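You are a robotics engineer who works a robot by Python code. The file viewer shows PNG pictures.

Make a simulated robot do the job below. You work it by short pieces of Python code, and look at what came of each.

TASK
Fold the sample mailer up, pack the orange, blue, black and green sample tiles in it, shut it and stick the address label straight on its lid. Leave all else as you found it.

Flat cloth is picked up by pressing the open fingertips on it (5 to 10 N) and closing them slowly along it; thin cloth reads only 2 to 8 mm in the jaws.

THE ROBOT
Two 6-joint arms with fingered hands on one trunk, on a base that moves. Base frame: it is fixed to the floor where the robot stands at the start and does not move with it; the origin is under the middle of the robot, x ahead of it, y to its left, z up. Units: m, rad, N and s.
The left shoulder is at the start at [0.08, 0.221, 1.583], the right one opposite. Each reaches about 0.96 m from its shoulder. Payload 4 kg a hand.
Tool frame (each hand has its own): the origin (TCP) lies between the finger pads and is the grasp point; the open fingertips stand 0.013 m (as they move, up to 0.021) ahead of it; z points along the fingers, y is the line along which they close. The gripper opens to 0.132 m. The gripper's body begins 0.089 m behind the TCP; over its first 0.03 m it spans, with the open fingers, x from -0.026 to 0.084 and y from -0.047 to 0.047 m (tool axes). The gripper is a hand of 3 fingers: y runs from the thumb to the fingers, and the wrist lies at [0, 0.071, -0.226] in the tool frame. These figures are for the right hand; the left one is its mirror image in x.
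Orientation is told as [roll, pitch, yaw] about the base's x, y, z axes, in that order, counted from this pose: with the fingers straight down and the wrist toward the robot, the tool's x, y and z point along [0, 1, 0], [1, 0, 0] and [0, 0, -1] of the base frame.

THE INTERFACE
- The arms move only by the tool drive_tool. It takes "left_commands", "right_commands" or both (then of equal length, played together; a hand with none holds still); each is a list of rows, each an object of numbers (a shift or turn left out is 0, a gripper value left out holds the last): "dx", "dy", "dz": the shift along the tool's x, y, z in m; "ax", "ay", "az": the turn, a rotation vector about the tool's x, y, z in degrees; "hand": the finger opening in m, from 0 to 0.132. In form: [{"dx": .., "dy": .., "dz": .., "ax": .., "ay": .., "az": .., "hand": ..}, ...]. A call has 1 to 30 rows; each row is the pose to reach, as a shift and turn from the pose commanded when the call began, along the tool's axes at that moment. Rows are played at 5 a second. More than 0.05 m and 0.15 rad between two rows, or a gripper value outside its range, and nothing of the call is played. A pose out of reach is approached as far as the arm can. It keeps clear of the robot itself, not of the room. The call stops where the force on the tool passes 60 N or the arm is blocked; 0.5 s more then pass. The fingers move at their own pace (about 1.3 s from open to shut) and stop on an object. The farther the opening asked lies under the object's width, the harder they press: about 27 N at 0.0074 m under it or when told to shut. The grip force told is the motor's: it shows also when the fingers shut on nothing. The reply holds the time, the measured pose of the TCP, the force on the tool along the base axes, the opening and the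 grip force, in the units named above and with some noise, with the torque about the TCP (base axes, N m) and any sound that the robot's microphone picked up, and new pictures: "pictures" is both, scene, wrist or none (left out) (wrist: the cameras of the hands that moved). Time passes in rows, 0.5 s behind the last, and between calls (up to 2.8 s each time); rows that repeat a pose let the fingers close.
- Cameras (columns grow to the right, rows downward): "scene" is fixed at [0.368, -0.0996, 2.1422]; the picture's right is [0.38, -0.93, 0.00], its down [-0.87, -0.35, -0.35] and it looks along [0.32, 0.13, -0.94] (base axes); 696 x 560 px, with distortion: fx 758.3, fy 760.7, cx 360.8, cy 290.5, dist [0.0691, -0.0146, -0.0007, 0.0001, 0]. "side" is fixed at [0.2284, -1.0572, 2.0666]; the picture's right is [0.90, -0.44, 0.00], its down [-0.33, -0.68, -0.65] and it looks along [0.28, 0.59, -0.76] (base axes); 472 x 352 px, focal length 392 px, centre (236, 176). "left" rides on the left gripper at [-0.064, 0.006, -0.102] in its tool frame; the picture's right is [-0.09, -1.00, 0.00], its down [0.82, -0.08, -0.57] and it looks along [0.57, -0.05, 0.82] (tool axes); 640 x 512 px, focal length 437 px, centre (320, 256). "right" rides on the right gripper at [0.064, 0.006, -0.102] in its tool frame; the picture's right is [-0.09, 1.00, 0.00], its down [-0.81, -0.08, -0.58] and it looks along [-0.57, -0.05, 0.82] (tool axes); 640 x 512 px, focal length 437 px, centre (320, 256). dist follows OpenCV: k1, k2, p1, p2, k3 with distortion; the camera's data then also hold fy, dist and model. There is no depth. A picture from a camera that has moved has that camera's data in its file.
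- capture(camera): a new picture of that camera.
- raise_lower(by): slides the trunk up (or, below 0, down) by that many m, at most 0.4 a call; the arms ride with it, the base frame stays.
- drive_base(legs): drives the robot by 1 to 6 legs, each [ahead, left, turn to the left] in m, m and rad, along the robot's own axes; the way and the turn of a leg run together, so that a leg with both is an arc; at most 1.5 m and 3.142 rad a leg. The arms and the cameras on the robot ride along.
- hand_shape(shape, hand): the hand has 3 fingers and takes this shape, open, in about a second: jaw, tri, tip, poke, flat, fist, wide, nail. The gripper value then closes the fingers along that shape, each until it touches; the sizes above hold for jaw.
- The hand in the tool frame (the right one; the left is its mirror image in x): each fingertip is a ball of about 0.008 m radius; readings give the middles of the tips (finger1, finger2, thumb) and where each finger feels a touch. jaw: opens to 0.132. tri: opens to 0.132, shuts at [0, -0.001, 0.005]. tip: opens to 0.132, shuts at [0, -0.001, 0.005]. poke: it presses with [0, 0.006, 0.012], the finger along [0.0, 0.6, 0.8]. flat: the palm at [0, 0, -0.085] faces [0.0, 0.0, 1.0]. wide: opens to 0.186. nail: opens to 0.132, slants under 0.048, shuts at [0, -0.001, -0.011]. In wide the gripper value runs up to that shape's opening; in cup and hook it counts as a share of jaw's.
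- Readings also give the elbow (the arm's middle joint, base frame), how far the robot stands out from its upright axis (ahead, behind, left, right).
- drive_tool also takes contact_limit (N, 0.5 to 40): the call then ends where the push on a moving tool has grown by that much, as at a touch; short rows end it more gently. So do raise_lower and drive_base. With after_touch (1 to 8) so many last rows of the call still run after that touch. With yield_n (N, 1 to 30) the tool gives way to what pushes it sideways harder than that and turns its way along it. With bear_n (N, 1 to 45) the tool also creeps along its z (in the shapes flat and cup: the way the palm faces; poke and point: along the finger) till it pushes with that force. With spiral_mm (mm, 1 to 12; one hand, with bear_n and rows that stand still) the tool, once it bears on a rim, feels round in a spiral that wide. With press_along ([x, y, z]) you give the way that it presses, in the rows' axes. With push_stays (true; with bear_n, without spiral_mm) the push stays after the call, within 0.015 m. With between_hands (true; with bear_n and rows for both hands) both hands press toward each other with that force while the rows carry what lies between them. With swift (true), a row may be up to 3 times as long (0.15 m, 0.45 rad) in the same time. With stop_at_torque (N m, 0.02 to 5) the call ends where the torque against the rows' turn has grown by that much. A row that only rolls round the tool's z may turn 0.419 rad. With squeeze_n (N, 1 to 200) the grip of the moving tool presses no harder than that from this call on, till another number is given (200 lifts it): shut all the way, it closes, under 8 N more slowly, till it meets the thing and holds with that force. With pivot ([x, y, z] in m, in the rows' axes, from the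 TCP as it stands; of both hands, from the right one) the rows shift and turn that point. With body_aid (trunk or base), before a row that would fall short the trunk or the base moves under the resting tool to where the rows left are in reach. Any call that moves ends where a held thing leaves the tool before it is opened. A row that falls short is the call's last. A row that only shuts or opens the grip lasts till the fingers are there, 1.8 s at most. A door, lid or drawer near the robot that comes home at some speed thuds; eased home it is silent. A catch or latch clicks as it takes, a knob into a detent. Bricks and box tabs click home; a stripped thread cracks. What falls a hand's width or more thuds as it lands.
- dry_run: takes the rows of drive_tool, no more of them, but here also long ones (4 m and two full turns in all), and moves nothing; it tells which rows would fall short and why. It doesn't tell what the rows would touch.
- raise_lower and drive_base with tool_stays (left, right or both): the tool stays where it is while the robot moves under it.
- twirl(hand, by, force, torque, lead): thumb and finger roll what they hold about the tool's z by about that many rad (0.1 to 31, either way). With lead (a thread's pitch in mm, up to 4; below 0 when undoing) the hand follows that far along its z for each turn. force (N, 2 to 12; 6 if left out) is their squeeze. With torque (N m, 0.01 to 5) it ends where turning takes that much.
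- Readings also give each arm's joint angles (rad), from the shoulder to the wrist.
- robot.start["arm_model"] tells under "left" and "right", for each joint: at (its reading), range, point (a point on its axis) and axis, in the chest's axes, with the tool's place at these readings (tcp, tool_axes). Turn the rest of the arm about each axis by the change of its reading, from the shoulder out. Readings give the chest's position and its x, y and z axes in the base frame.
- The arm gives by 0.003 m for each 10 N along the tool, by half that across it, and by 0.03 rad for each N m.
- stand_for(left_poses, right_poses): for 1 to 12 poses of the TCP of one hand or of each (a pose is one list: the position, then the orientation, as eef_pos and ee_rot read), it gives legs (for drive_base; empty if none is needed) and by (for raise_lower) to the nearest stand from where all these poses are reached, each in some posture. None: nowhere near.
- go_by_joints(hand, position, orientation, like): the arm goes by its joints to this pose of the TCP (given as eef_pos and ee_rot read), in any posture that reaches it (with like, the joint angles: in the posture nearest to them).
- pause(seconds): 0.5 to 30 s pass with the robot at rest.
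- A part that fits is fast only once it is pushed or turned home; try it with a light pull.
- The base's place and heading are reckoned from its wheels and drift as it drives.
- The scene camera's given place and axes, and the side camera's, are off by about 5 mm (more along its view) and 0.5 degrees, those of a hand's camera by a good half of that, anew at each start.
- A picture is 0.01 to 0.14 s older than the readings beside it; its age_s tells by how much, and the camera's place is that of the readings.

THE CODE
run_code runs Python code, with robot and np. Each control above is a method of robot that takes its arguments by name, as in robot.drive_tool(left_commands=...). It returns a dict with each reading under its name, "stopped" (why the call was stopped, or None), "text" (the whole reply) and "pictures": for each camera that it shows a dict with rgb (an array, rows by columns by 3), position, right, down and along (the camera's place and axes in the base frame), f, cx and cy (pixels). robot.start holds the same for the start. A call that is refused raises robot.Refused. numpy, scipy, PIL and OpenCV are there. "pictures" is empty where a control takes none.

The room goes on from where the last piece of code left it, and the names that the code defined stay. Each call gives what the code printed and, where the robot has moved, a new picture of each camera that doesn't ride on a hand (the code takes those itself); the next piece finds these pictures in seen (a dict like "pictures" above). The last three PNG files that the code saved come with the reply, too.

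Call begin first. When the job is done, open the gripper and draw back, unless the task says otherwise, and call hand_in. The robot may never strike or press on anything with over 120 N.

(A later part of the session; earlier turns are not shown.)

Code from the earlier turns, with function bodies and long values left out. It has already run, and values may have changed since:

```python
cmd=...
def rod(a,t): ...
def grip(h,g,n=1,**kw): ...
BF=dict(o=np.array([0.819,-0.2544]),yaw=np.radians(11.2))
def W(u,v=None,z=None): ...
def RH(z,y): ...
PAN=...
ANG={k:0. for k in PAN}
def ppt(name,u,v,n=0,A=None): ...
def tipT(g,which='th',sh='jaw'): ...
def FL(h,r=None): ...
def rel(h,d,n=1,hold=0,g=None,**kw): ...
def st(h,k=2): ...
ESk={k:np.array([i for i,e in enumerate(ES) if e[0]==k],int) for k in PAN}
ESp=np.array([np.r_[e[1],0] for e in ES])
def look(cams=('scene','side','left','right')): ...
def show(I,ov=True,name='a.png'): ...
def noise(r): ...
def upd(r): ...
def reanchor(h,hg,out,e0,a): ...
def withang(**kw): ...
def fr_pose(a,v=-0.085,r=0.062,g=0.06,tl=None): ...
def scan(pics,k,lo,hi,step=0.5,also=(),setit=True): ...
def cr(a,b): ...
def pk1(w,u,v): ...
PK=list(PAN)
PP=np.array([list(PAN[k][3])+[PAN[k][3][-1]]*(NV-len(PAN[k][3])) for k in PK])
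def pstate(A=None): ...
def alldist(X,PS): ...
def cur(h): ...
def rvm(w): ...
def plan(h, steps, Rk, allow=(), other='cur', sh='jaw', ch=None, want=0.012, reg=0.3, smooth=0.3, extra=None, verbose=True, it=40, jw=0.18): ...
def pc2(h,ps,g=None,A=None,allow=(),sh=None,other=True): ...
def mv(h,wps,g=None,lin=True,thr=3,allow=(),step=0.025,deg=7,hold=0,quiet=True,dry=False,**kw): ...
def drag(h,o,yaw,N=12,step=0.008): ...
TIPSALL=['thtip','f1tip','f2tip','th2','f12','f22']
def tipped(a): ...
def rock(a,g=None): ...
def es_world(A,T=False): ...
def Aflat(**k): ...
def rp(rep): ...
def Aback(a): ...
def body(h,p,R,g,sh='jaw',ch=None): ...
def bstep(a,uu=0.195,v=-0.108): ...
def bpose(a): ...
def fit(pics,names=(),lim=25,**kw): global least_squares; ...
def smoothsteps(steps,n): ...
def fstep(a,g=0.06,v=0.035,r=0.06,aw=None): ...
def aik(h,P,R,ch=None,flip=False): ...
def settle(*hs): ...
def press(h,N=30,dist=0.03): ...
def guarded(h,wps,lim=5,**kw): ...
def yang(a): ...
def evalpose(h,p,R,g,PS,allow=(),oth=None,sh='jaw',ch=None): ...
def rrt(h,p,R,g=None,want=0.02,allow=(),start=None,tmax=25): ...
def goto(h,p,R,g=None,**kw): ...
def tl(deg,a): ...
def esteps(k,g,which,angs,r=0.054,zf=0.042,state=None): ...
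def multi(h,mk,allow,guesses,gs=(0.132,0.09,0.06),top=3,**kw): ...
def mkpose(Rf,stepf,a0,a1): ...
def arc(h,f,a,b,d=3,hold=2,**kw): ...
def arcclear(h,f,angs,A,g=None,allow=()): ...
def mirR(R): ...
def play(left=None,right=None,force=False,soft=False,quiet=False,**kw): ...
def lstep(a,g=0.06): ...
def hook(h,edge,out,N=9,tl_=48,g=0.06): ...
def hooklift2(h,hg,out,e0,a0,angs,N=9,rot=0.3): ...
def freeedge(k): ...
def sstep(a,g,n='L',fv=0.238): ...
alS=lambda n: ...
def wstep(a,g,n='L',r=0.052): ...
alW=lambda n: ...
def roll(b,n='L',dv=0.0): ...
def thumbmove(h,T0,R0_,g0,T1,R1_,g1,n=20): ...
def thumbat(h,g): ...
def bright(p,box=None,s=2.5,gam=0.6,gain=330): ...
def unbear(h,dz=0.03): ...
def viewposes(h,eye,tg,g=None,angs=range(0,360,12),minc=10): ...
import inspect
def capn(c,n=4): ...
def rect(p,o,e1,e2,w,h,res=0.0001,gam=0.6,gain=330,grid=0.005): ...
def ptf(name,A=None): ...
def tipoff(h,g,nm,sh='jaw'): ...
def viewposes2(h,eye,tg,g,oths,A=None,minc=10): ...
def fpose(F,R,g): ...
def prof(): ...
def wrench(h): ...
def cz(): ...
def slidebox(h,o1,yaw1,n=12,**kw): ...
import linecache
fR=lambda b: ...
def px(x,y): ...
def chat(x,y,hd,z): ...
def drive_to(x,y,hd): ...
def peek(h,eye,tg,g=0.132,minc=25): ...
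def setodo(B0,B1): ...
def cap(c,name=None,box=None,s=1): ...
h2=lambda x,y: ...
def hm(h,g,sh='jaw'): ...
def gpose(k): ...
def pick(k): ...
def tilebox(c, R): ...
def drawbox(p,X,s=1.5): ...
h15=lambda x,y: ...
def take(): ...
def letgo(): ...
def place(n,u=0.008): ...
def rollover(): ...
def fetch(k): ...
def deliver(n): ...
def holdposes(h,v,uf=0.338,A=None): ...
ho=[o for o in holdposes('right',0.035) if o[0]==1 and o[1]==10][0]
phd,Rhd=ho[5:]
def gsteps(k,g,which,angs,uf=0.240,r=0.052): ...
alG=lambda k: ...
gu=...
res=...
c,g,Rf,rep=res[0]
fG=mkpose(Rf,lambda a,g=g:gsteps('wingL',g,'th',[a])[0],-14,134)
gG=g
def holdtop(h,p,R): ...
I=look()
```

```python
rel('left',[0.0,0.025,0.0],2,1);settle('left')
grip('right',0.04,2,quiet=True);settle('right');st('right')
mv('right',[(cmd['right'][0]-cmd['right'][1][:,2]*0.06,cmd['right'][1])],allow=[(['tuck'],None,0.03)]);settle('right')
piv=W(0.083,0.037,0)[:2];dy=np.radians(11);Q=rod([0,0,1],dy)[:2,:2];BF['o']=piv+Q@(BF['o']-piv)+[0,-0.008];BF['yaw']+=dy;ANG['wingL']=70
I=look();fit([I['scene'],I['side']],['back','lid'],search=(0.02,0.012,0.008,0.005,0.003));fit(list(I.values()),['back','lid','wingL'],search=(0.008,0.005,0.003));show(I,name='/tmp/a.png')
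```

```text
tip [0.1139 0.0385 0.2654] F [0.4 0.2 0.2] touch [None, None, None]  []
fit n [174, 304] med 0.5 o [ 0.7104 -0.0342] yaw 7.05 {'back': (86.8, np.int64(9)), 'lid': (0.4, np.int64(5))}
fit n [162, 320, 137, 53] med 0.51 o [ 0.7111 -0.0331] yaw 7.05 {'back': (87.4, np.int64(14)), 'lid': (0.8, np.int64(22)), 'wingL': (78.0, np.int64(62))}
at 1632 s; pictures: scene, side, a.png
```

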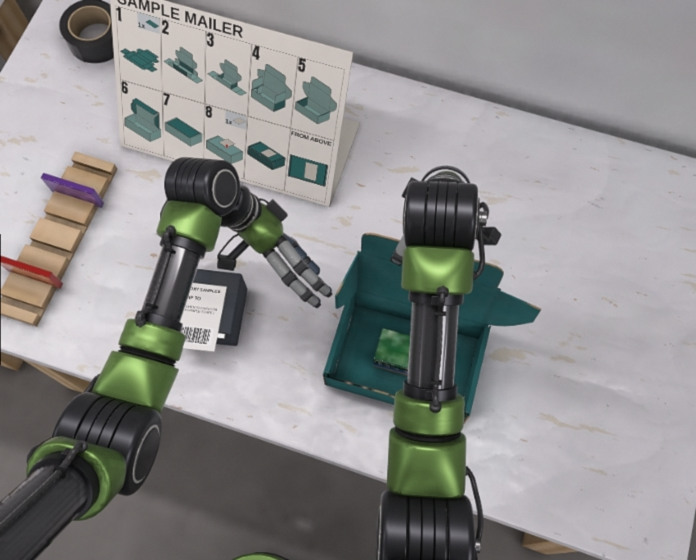

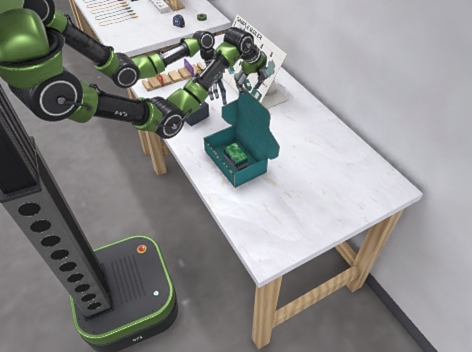

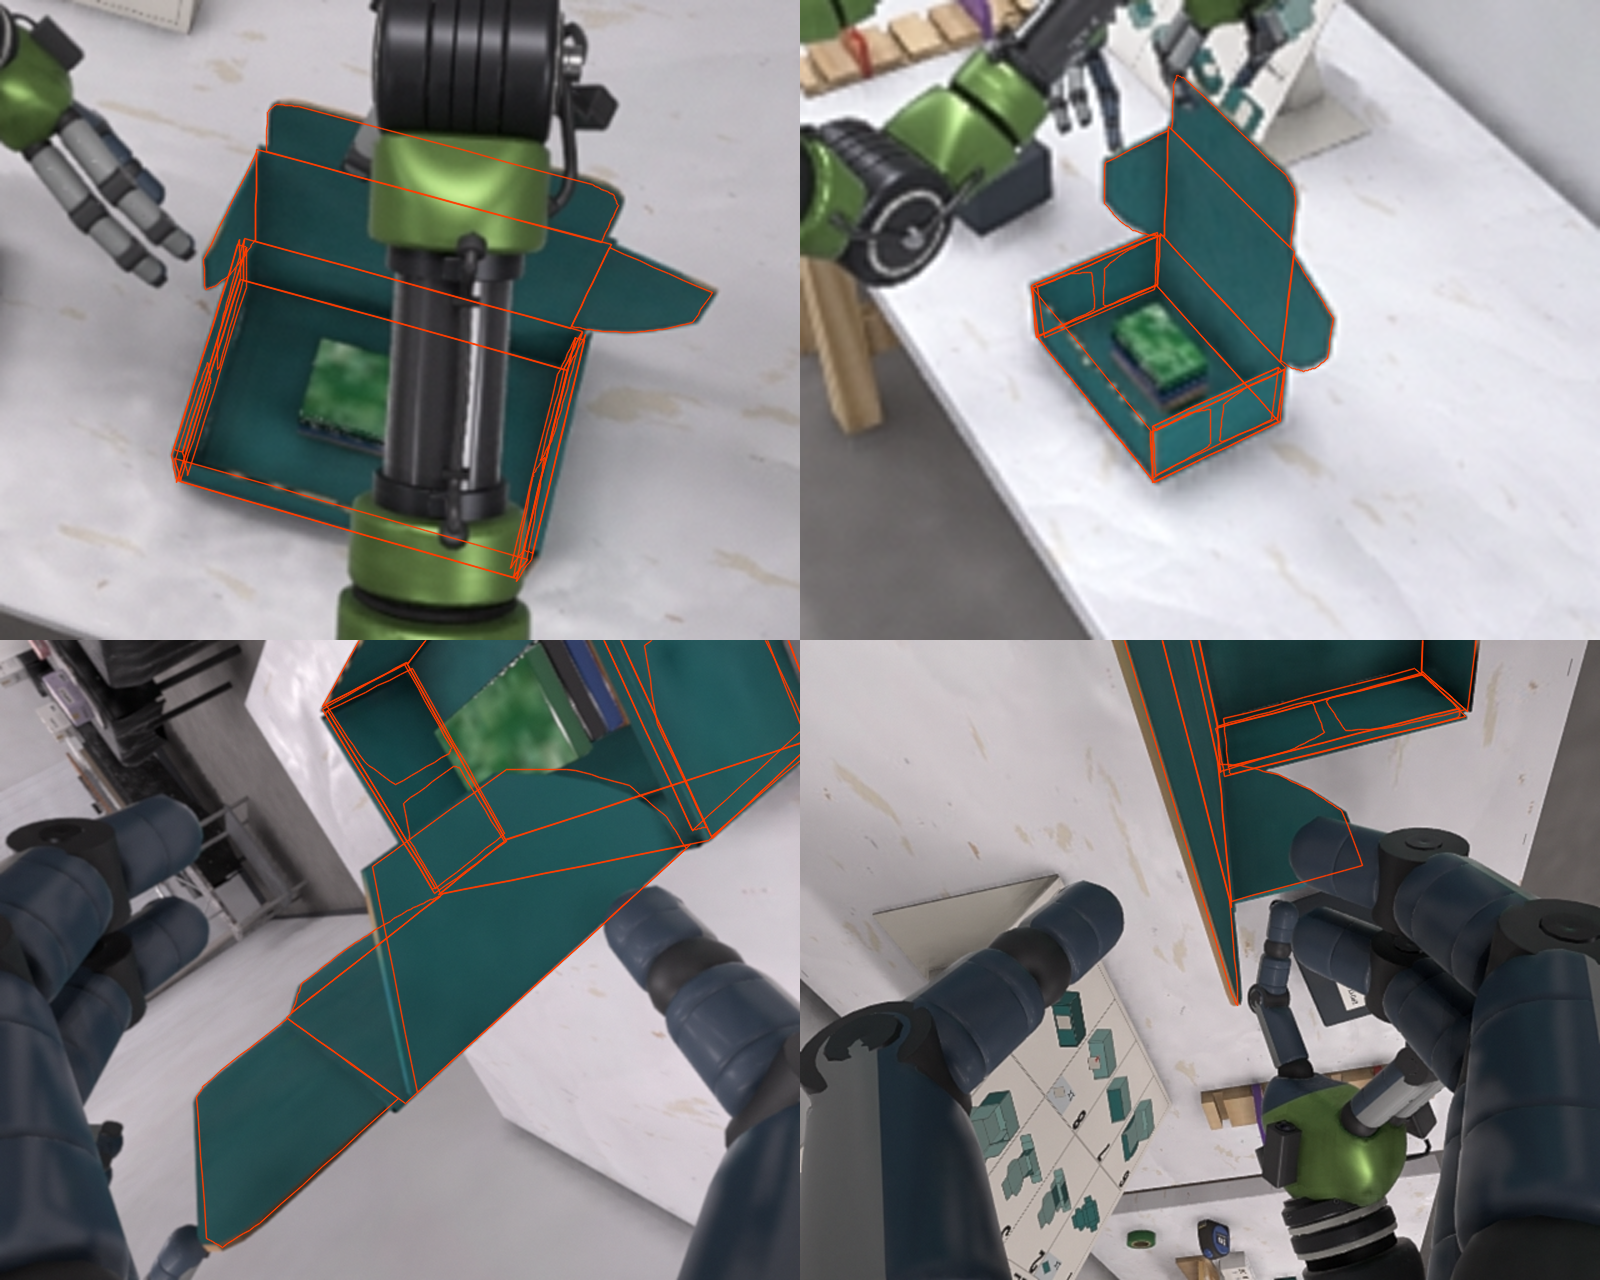

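```python
ho=holdposes('right',0.035);print([o[:5] for o in ho]);ho=[o for o in ho if o[0]==1 and o[1]==10][0];phd,Rhd=ho[5:]
res=multi('left',lambda g:gsteps('wingL',g,'th',np.linspace(60,134,7)),alG('wingL'),[[RH([-0.2,-0.8,-0.57],[-0.55,-0.4,0.72]),RH([0.1,-0.88,-0.45],[-0.3,-0.4,0.85])]],gs=(0.09,),want=0.016,other=(phd,Rhd,0.0))
c,g,Rf,rep=res[0];fG=mkpose(Rf,lambda a,g=g:gsteps('wingL',g,'th',[a])[0],60,134)
holdtop('right',phd,Rhd);settle('right')
def pushdown(h,N=6):
    for i in range(6):
        rel(h,[0,0,-0.0015],1,2);F=FL(h)
        if F[2]>N: break
    print('down',F)
pushdown('right')
goto('left',*fG(60),g)
for a,b in((60,100),(100,124)):
    arc('left',fG,a,b,3);print(b,FL('right'),end='');st('left')
ANG['wingL']=124;I=look();fit(list(I.values()),['back','lid','wingL'],search=(0.008,0.005,0.003));show(I,name='/tmp/b.png')
arc('left',fG,124,62,4);st('left')
ANG['wingL']=85;I=look();fit(list(I.values()),['back','lid','wingL'],search=(0.008,0.005,0.003));show(I,name='/tmp/a.png')
```

```text
[(1, -30, (27.4, 'tuck', 'th1'), np.float64(0.24), 6), (1, -20, (27.4, 'tuck', 'th1'), np.float64(0.19), 6), (1, -10, (27.4, 'tuck', 'th1'), np.float64(0.17), 6), (1, 0, (27.4, 'tuck', 'th1'), np.float64(0.16), 6), (1, 10, (27.4, 'tuck', 'th1'), np.float64(0.15), 6), (1, 20, (27.4, 'tuck', 'th1'), np.float64(0.14), 6), (1, 30, (9.2, 'tuck', 'cam'), np.float64(0.12), 6)]
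cost 0.00 g 0.090 worst (18.2, 'wingL', 'th2', 6) joint (0.5, 5) [(array([-0.11, -0.84, -0.53]), array([-0.47, -0.43,  0.77])), (array([-0.  , -0.87, -0.49]), array([-0.39, -0.45,  0.8 ]))]
  right L [0.085  0.0352 0.266 ] F [-0.3 -0.1 -0. ] gap 0.0112 g 0.1 q [-0.37  0.7   1.17 -0.01 -1.18 -2.85]
   | stopped in row 2 (right hand): the held thing left the tool; the commanded pose is now the measured one
Traceback (most recent call last):
  File "code176", line 4, in <module>
    holdtop('right',phd,Rhd);settle('right')
    ~~~~~~~^^^^^^^^^^^^^^^^^
  File "code173", line 6, in holdtop
    grip(h,0.012,2,quiet=True);grip(h,0.0,3,squeeze_n=200);st(h)
    ~~~~^^^^^^^^^^^^^^^^^^^^^^
  File "code13", line 3, in grip
    return play(**{h:[cmd[h]+(g,)]*n},force=True,**kw)
  File "code70", line 23, in play
    if bad and not soft and 'contact_limit' not in kw: raise Exception('move ended early')
                                                       ^^^^^^^^^^^^^^^^^^^^^^^^^^^^^^^^^^^
Exception: move ended early
at 1637 s; pictures: scene, side
```

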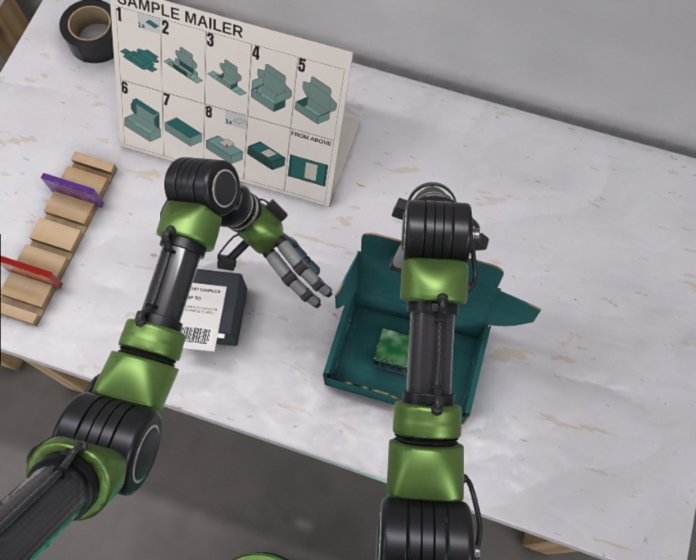

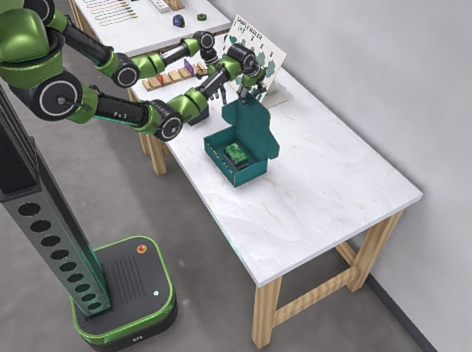

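```python
def holdtop(h,p,R):
    goto(h,p-R[:,2]*0.06,R,0.04)
    mv(h,[(p,R)],allow=[(['tuck'],TIPSALL,0.03)],step=0.015,hold=1);settle(h)
    grip(h,0.0,4,squeeze_n=200,soft=True);st(h);settle(h)
def pushdown(h,N=6):
    for i in range(6):
        rel(h,[0,0,-0.0015],1,2);F=FL(h)
        if F[2]>N: break
    print('down',F)
grip('right',0.0,3,squeeze_n=200,soft=True);st('right');settle('right')
pushdown('right')
goto('left',*fG(60),g)
for a,b in((60,100),(100,124)):
    arc('left',fG,a,b,3);print(b,FL('right'),end='');st('left')
ANG['wingL']=124;I=look();fit(list(I.values()),['back','lid','wingL'],search=(0.008,0.005,0.003));show(I,name='/tmp/b.png')
arc('left',fG,124,62,4);st('left')
ANG['wingL']=85;I=look();fit(list(I.values()),['back','lid','wingL'],search=(0.008,0.005,0.003));show(I,name='/tmp/a.png')
```

```text
right L [0.0855 0.0356 0.266 ] F [-0.4 -0.1  0.1] gap 0.0002 g 26.6 q [-0.37  0.7   1.17 -0.01 -1.18 -2.85]
  tip [0.0928 0.0359 0.2631] F [-0.4 -0.1  0.1] touch [[0.0826, 0.0252, 0.259], [0.083, 0.0478, 0.263], [0.0867, 0.0357, 0.2628]]  []
down [-0.1 -0.9  6.5]
100 [-0.3 -1.3  7. ]  tip [0.0284 0.1104 0.1661] F [ 0.4  0.8 -0.1] touch [None, None, [0.03, 0.1022, 0.1655]]  []
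124 [ 0.4 -1.   7. ]  tip [0.0326 0.0879 0.166 ] F [-0.1  2.2 -0.5] touch [None, None, [0.0385, 0.0826, 0.158]]  []
fit n [198, 319, 76, 34] med 0.56 o [ 0.7134 -0.0339] yaw 6.72 {'back': (86.3, np.int64(10)), 'lid': (2.5, np.int64(32)), 'wingL': (118.7, np.int64(49))}
  tip [0.0408 0.1404 0.1646] F [-0.  -0.   0.1] touch [None, None, None]  []
fit n [172, 313, 96, 13] med 0.62 o [ 0.7132 -0.0354] yaw 6.55 {'back': (85.1, np.int64(11)), 'lid': (3.4, np.int64(24)), 'wingL': (82.6, np.int64(46))}
at 1655 s; pictures: scene, side, b.png, a.png
```

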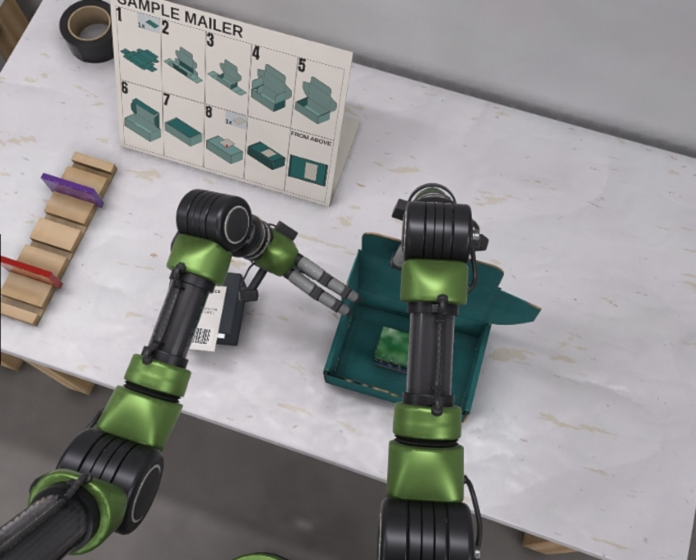

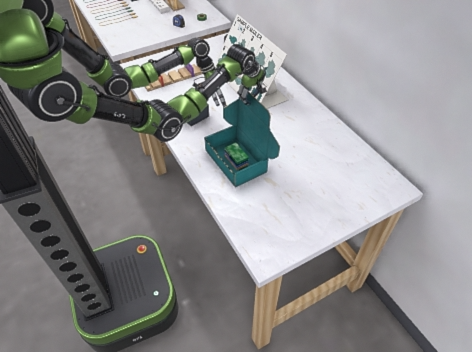

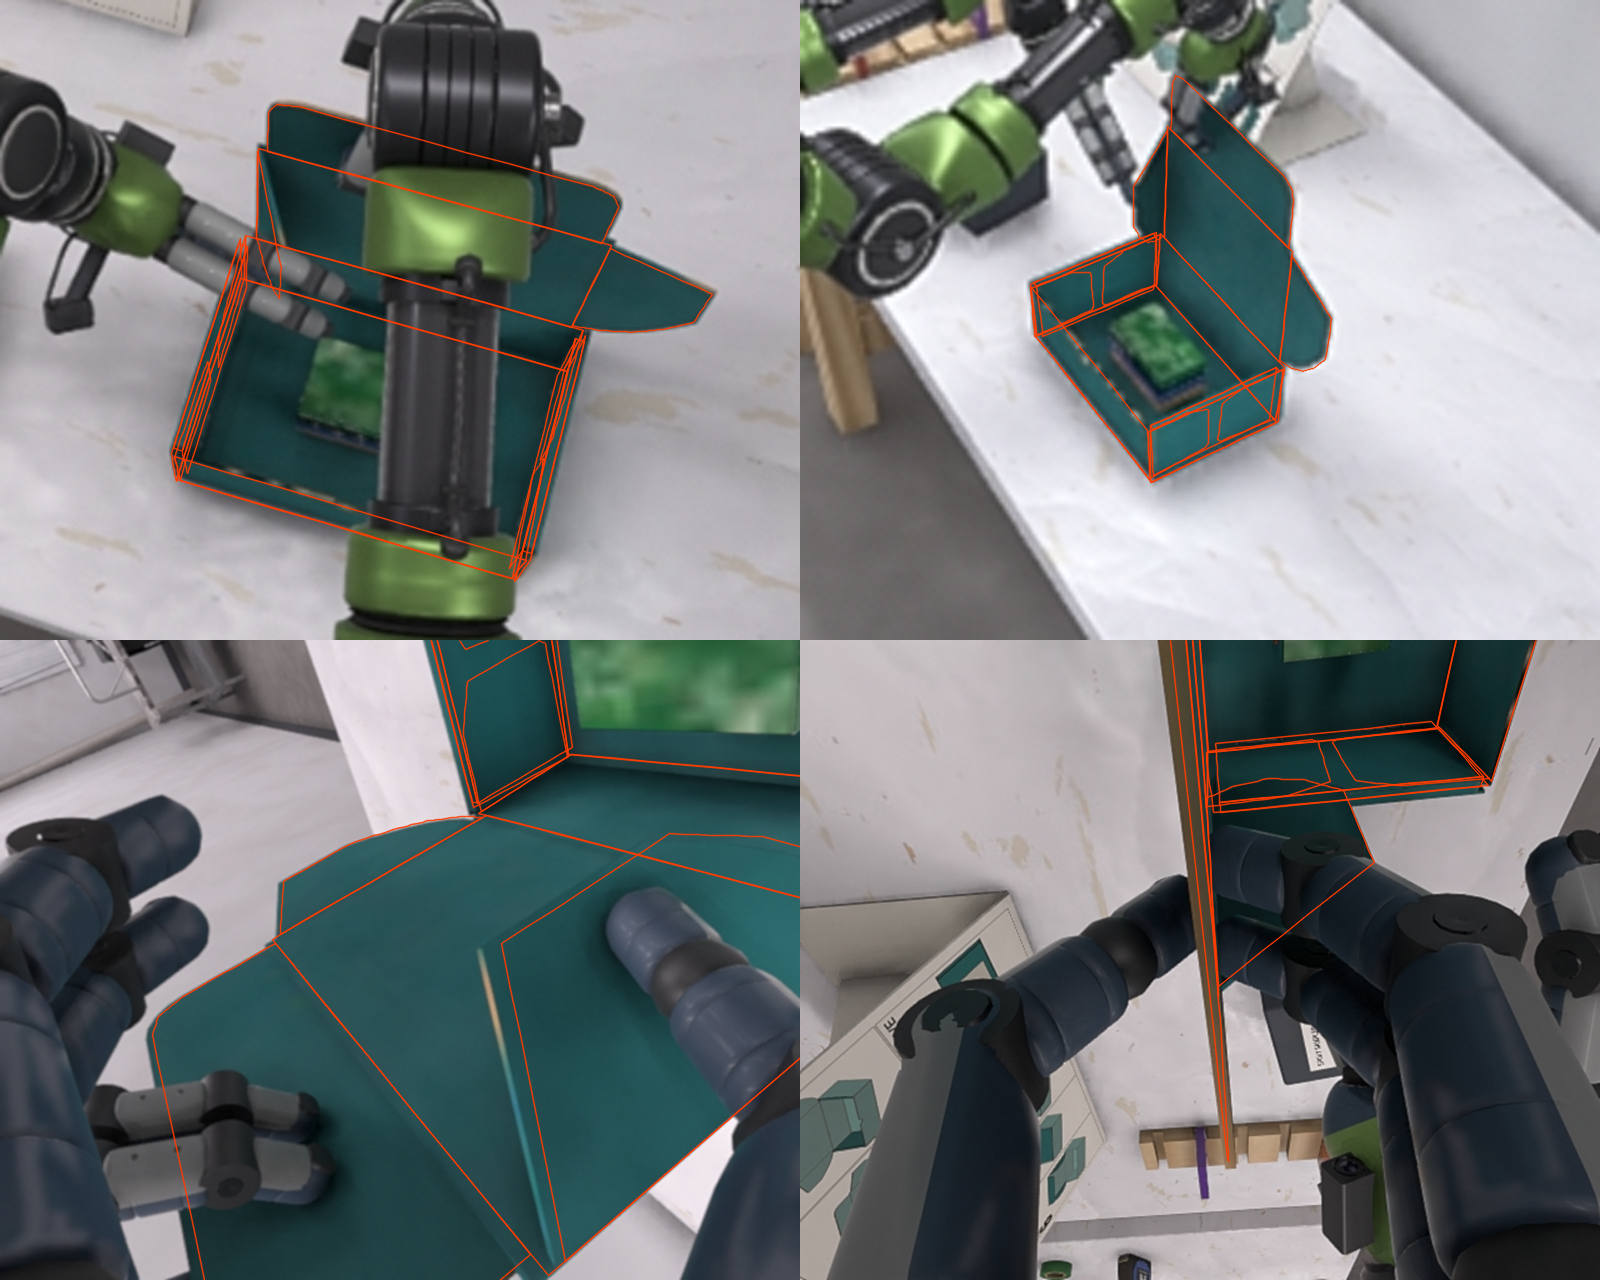

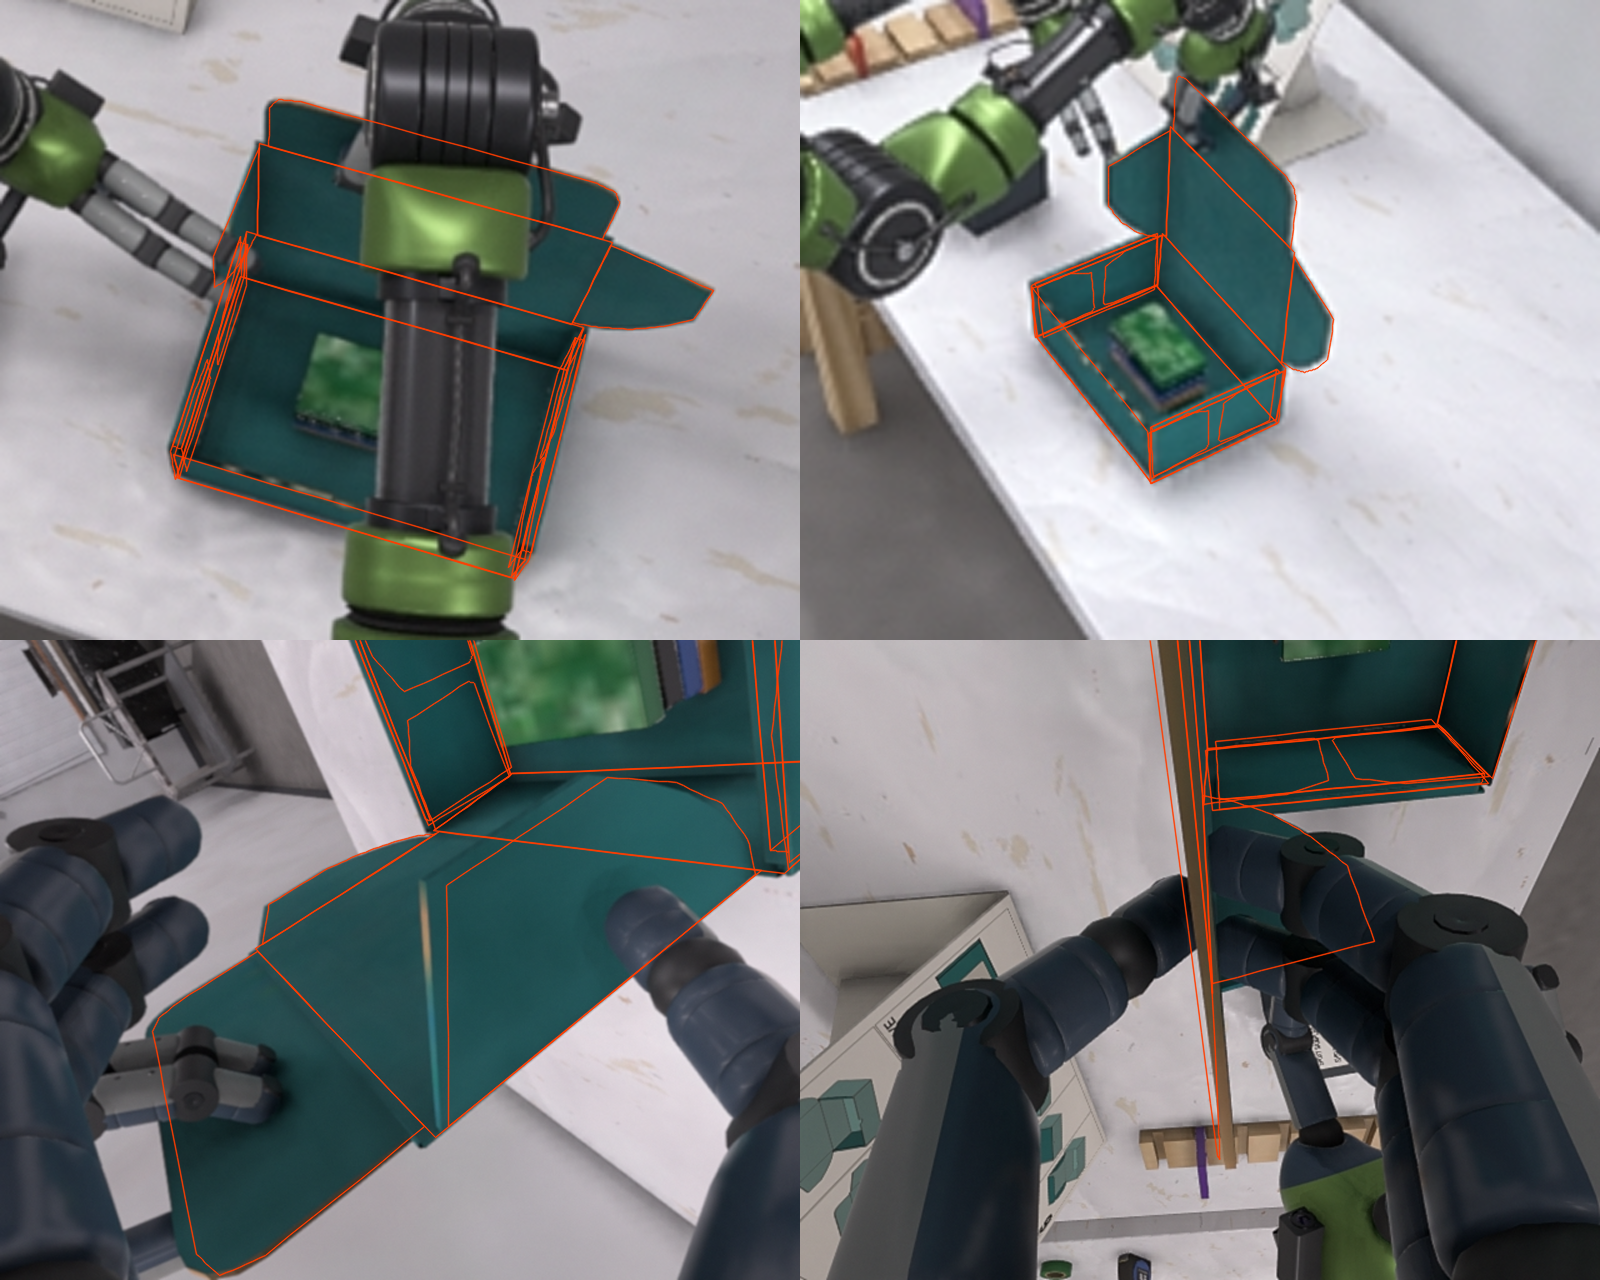

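```python
arc('left',fG,62,130,3);print(FL('right'),end='');st('left')
arc('left',fG,130,62,4);rel('left',[0,0.025,0],2,1);settle('left')
def unhold(h):
    grip(h,0.04,2,quiet=True,soft=True);settle(h)
    mv(h,[(cmd[h][0]-cmd[h][1][:,2]*0.06,cmd[h][1])],allow=[(['tuck'],None,0.03)]);settle(h)
rel('right',[0,0,0.004],2,1);unhold('right')
ANG.update(wingL=87,back=87.5,lid=0.5);I=look();fit(list(I.values()),['back','lid','wingL'],search=(0.008,0.005,0.003));show(I,name='/tmp/a.png')
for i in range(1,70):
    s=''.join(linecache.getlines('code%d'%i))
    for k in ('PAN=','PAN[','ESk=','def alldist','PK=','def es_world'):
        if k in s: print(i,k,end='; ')
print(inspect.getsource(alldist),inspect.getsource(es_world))
```

```text
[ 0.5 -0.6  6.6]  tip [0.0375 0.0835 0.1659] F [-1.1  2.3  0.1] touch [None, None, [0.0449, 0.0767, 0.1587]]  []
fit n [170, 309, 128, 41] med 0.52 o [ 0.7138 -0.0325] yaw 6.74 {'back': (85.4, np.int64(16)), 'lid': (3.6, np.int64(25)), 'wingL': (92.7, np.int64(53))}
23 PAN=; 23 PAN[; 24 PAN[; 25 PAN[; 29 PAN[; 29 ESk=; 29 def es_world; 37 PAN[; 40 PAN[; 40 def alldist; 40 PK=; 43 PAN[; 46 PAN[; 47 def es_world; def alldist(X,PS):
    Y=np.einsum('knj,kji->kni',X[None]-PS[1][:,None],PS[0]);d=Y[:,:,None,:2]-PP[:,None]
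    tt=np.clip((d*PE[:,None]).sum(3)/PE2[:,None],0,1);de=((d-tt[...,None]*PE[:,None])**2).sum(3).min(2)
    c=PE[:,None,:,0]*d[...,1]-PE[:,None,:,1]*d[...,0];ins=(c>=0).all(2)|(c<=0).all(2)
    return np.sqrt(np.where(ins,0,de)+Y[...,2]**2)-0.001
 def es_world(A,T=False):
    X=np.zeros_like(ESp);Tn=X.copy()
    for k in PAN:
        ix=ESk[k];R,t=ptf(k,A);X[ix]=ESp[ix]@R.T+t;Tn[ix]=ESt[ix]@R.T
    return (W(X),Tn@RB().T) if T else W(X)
at 1670 s; pictures: scene, side, a.png
```

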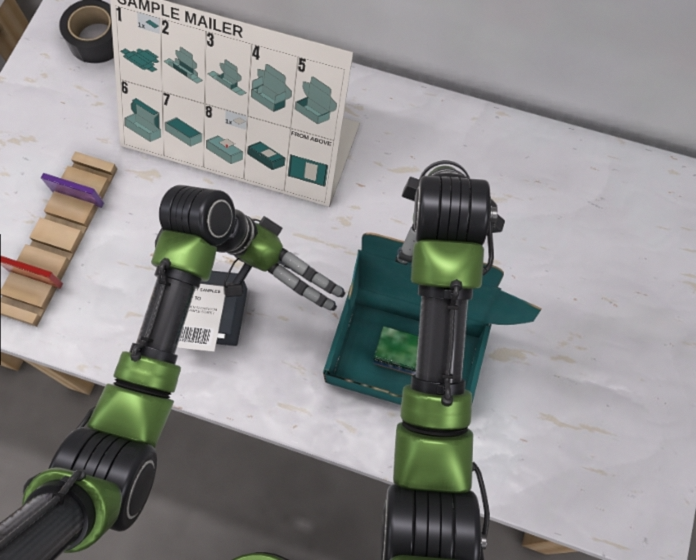

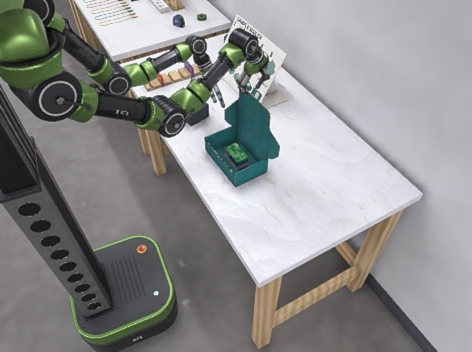

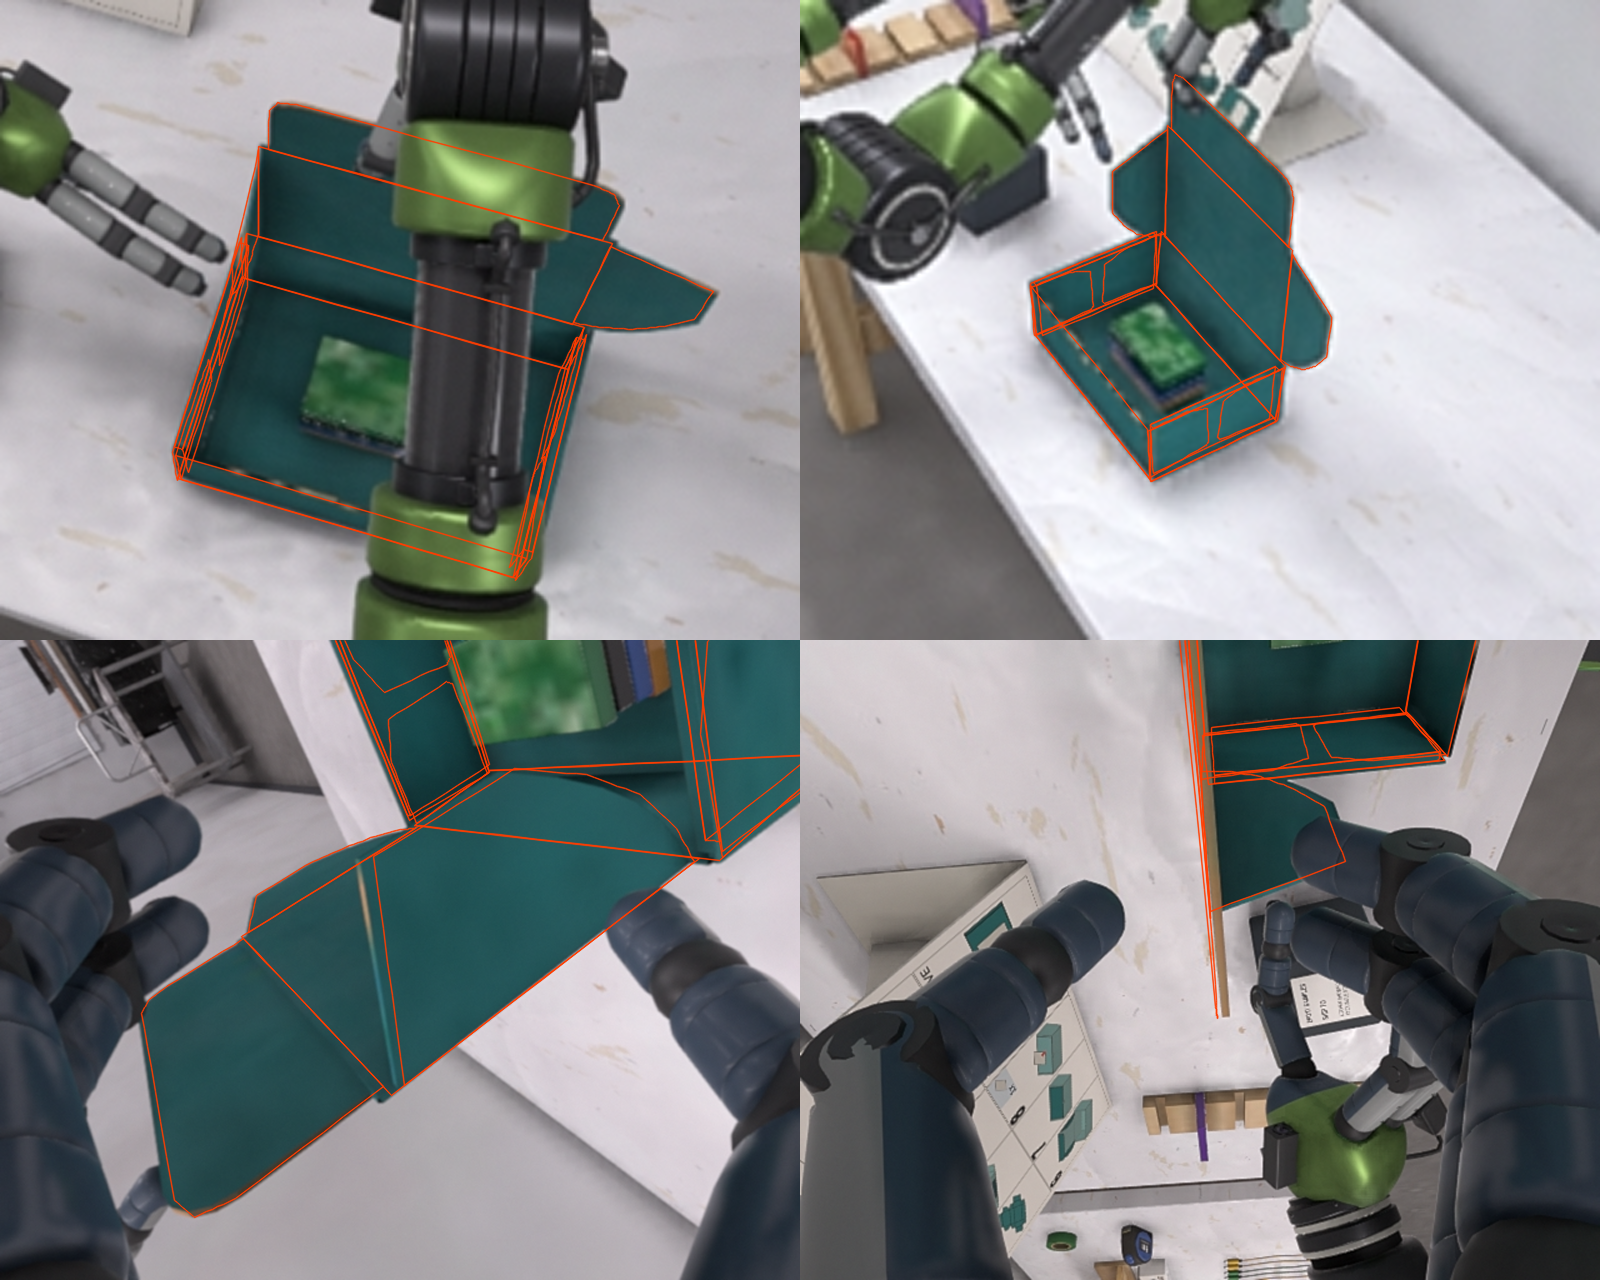

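```python
def du(k,u):
    if k=='lid': return np.interp(u,[0.1523,0.29967],[0,0.003])
    if k=='tuck': return np.interp(u,[0.29967,0.372],[0.003,0.002])
    return np.interp(u,[0.155,0.22,0.27],[0,0.001,0.0025])
if not globals().get('_fixed'):
    for k in('lid','tuck','wingL','wingR'):
        par,hp,od,poly=PAN[k]
        if k=='tuck': hp=(hp[0]+0.003,hp[1])
        PAN[k]=(par,hp,od,[(u+du(k,u),v) for u,v in poly])
        ESp[ESk[k],0]+=du(k,ESp[ESk[k],0]);i=PK.index(k);PP[i,:,0]+=du(k,PP[i,:,0])
    PE=np.roll(PP,-1,1)-PP;PE2=np.maximum((PE**2).sum(2),1e-12);_fixed=True
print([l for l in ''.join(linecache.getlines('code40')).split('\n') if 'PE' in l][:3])
fit(list(I.values()),['back','lid','wingL'],search=(0.004,0.003))
ho=holdposes('left',-0.035);print([o[:5] for o in ho]);ho=[o for o in ho if o[0]==1 and o[1]==-10][0];phd,Rhd=ho[5:]
res=multi('right',lambda g:gsteps('wingR',g,'th',np.linspace(-14,134,11)),alG('wingR'),[[RH([-0.22,0.76,-0.61],[-0.65,0.35,0.68]),RH([0,0.87,-0.49],[-0.39,0.45,0.8])]],gs=(0.09,),want=0.016,other=(phd,Rhd,0.0))
c,g,Rf,rep=res[0];rp(rep);fG=mkpose(Rf,lambda a,g=g:gsteps('wingR',g,'th',[a])[0],-14,134)
```

```text
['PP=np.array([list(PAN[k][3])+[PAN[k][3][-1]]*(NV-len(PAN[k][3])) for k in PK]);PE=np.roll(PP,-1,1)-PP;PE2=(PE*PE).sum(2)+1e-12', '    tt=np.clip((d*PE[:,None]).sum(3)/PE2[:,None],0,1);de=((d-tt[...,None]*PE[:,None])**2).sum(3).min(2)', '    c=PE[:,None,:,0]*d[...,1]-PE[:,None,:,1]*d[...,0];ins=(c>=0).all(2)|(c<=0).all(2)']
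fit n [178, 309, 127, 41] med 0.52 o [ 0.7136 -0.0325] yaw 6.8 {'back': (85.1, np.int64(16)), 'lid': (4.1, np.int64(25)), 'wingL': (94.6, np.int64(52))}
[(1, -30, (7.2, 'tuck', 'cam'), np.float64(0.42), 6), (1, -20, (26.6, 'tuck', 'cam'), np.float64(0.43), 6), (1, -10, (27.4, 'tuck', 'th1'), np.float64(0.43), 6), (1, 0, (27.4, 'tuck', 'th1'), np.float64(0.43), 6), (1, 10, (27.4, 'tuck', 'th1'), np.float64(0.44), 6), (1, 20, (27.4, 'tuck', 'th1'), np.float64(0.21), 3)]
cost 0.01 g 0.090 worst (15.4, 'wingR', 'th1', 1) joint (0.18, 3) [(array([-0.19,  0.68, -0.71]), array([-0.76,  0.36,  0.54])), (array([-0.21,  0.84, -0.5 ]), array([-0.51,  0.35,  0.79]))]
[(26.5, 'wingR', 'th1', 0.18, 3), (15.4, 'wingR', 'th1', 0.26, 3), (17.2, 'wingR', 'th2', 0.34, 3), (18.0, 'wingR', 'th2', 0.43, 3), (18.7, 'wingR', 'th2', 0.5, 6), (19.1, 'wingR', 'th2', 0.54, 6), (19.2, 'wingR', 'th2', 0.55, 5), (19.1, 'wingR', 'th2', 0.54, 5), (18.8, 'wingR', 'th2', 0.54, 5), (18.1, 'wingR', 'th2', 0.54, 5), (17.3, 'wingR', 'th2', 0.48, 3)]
at 1670 s; pictures: none, as the robot has not moved
```

```python
goto('right',*fG(-14),g)
holdtop('left',phd,Rhd);pushdown('left',7)
for a,b in((-14,30),(30,60),(60,90),(90,110)):
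    arc('right',fG,a,b,3);print(b,FL('left'),end='');st('right')
ANG['wingR']=108;I=look();fit([I['scene'],I['side'],I['right']],['back','lid','wingR']);show(I,name='/tmp/b.png')
```

```text
left L [ 0.0869 -0.0331  0.2664] F [-0.2 -0.2  0. ] gap 0.0017 g 27.3 q [-0.36  0.68  1.2  -0.19 -1.21 -2.59]
  tip [ 0.095  -0.0338  0.2635] F [-0.2 -0.2  0. ] touch [[0.0873, -0.0218, 0.2589], [0.087, -0.0448, 0.264], [0.0902, -0.0334, 0.2643]]  []
down [-0.3  0.3  7.8]
30 [-1.3 -0.2  9.1]  tip [ 0.0644 -0.1605  0.1644] F [ 2.8 -0.2 -0.5] touch [None, None, [0.0585, -0.1567, 0.166]]  []
60 [-1.   0.5  8.5]  tip [ 0.0413 -0.1436  0.1666] F [ 1.7 -1.3  0.3] touch [None, None, [0.0372, -0.1368, 0.167]]  []
90 [-0.1  0.1  8.6]  tip [ 0.029  -0.1192  0.1683] F [ 0.6 -1.6 -0.7] touch [None, None, [0.032, -0.1107, 0.1666]]  []
110 [-0.3  0.   8.3]  tip [ 0.0299 -0.1017  0.166 ] F [-0.3 -2.   0.7] touch [None, None, [0.0351, -0.0942, 0.1603]]  []
fit n [154, 236, 54] med 0.48 o [ 0.7167 -0.0356] yaw 7.71 {'back': (87.4, np.int64(13)), 'lid': (1.2, np.int64(32)), 'wingR': (101.8, np.int64(30))}
at 1704 s; pictures: scene, side, b.png
```

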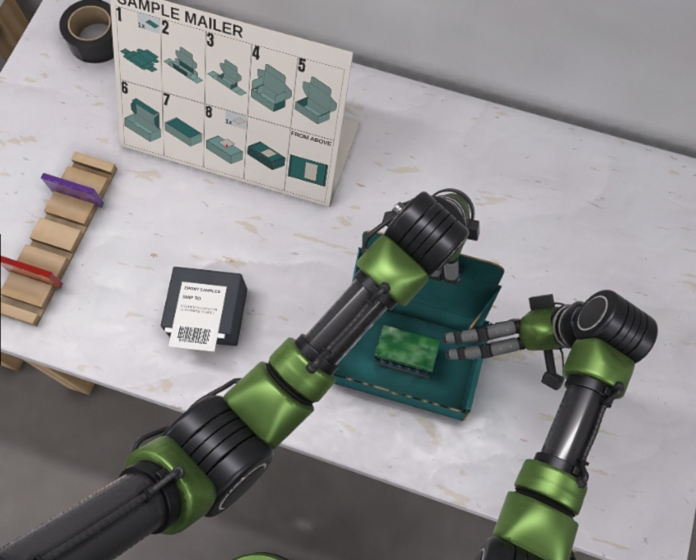

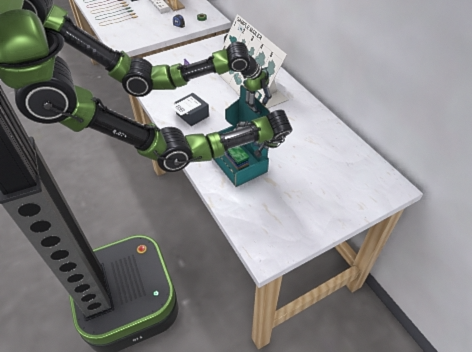

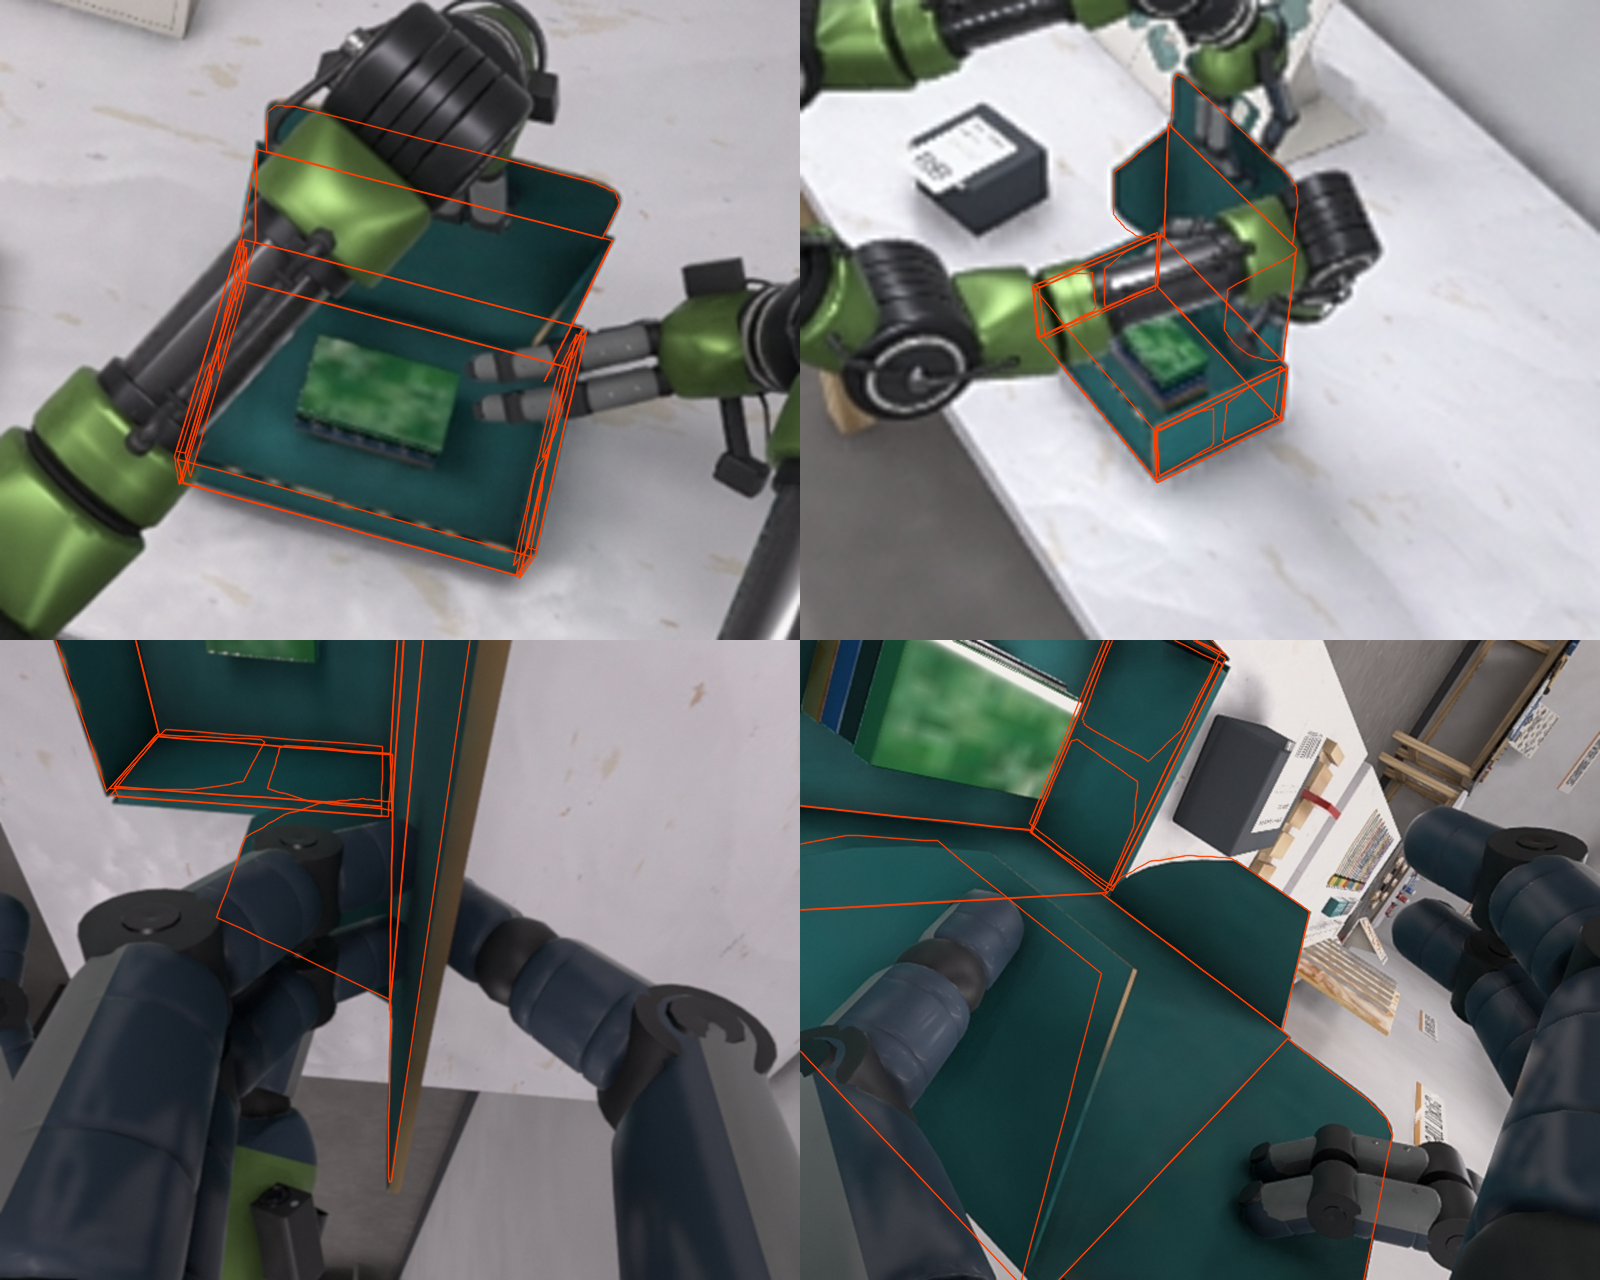

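```python
ANG.update(back=87,lid=1.5)
arc('right',fG,110,126,3);print(FL('left'),end='');st('right')
arc('right',fG,126,62,4);rel('right',[0,-0.025,0],2,1);settle('right')
rel('left',[0,0,0.004],2,1);unhold('left')
ANG.update(wingR=88);I=look();fit(list(I.values()),['back','lid','wingR','wingL'],search=(0.008,0.005,0.003));show(I,name='/tmp/a.png')
```

```text
[0.2 0.1 8.2]  tip [ 0.0323 -0.0897  0.1686] F [-0.7 -1.7  0.2] touch [None, None, [0.0369, -0.0805, 0.1603]]  []
fit n [138, 224, 50, 124] med 0.5 o [ 0.7168 -0.0363] yaw 7.39 {'back': (87.3, np.int64(14)), 'lid': (1.3, np.int64(28)), 'wingR': (87.5, np.int64(40)), 'wingL': (93.0, np.int64(37))}
at 1718 s; pictures: scene, side, a.png
```

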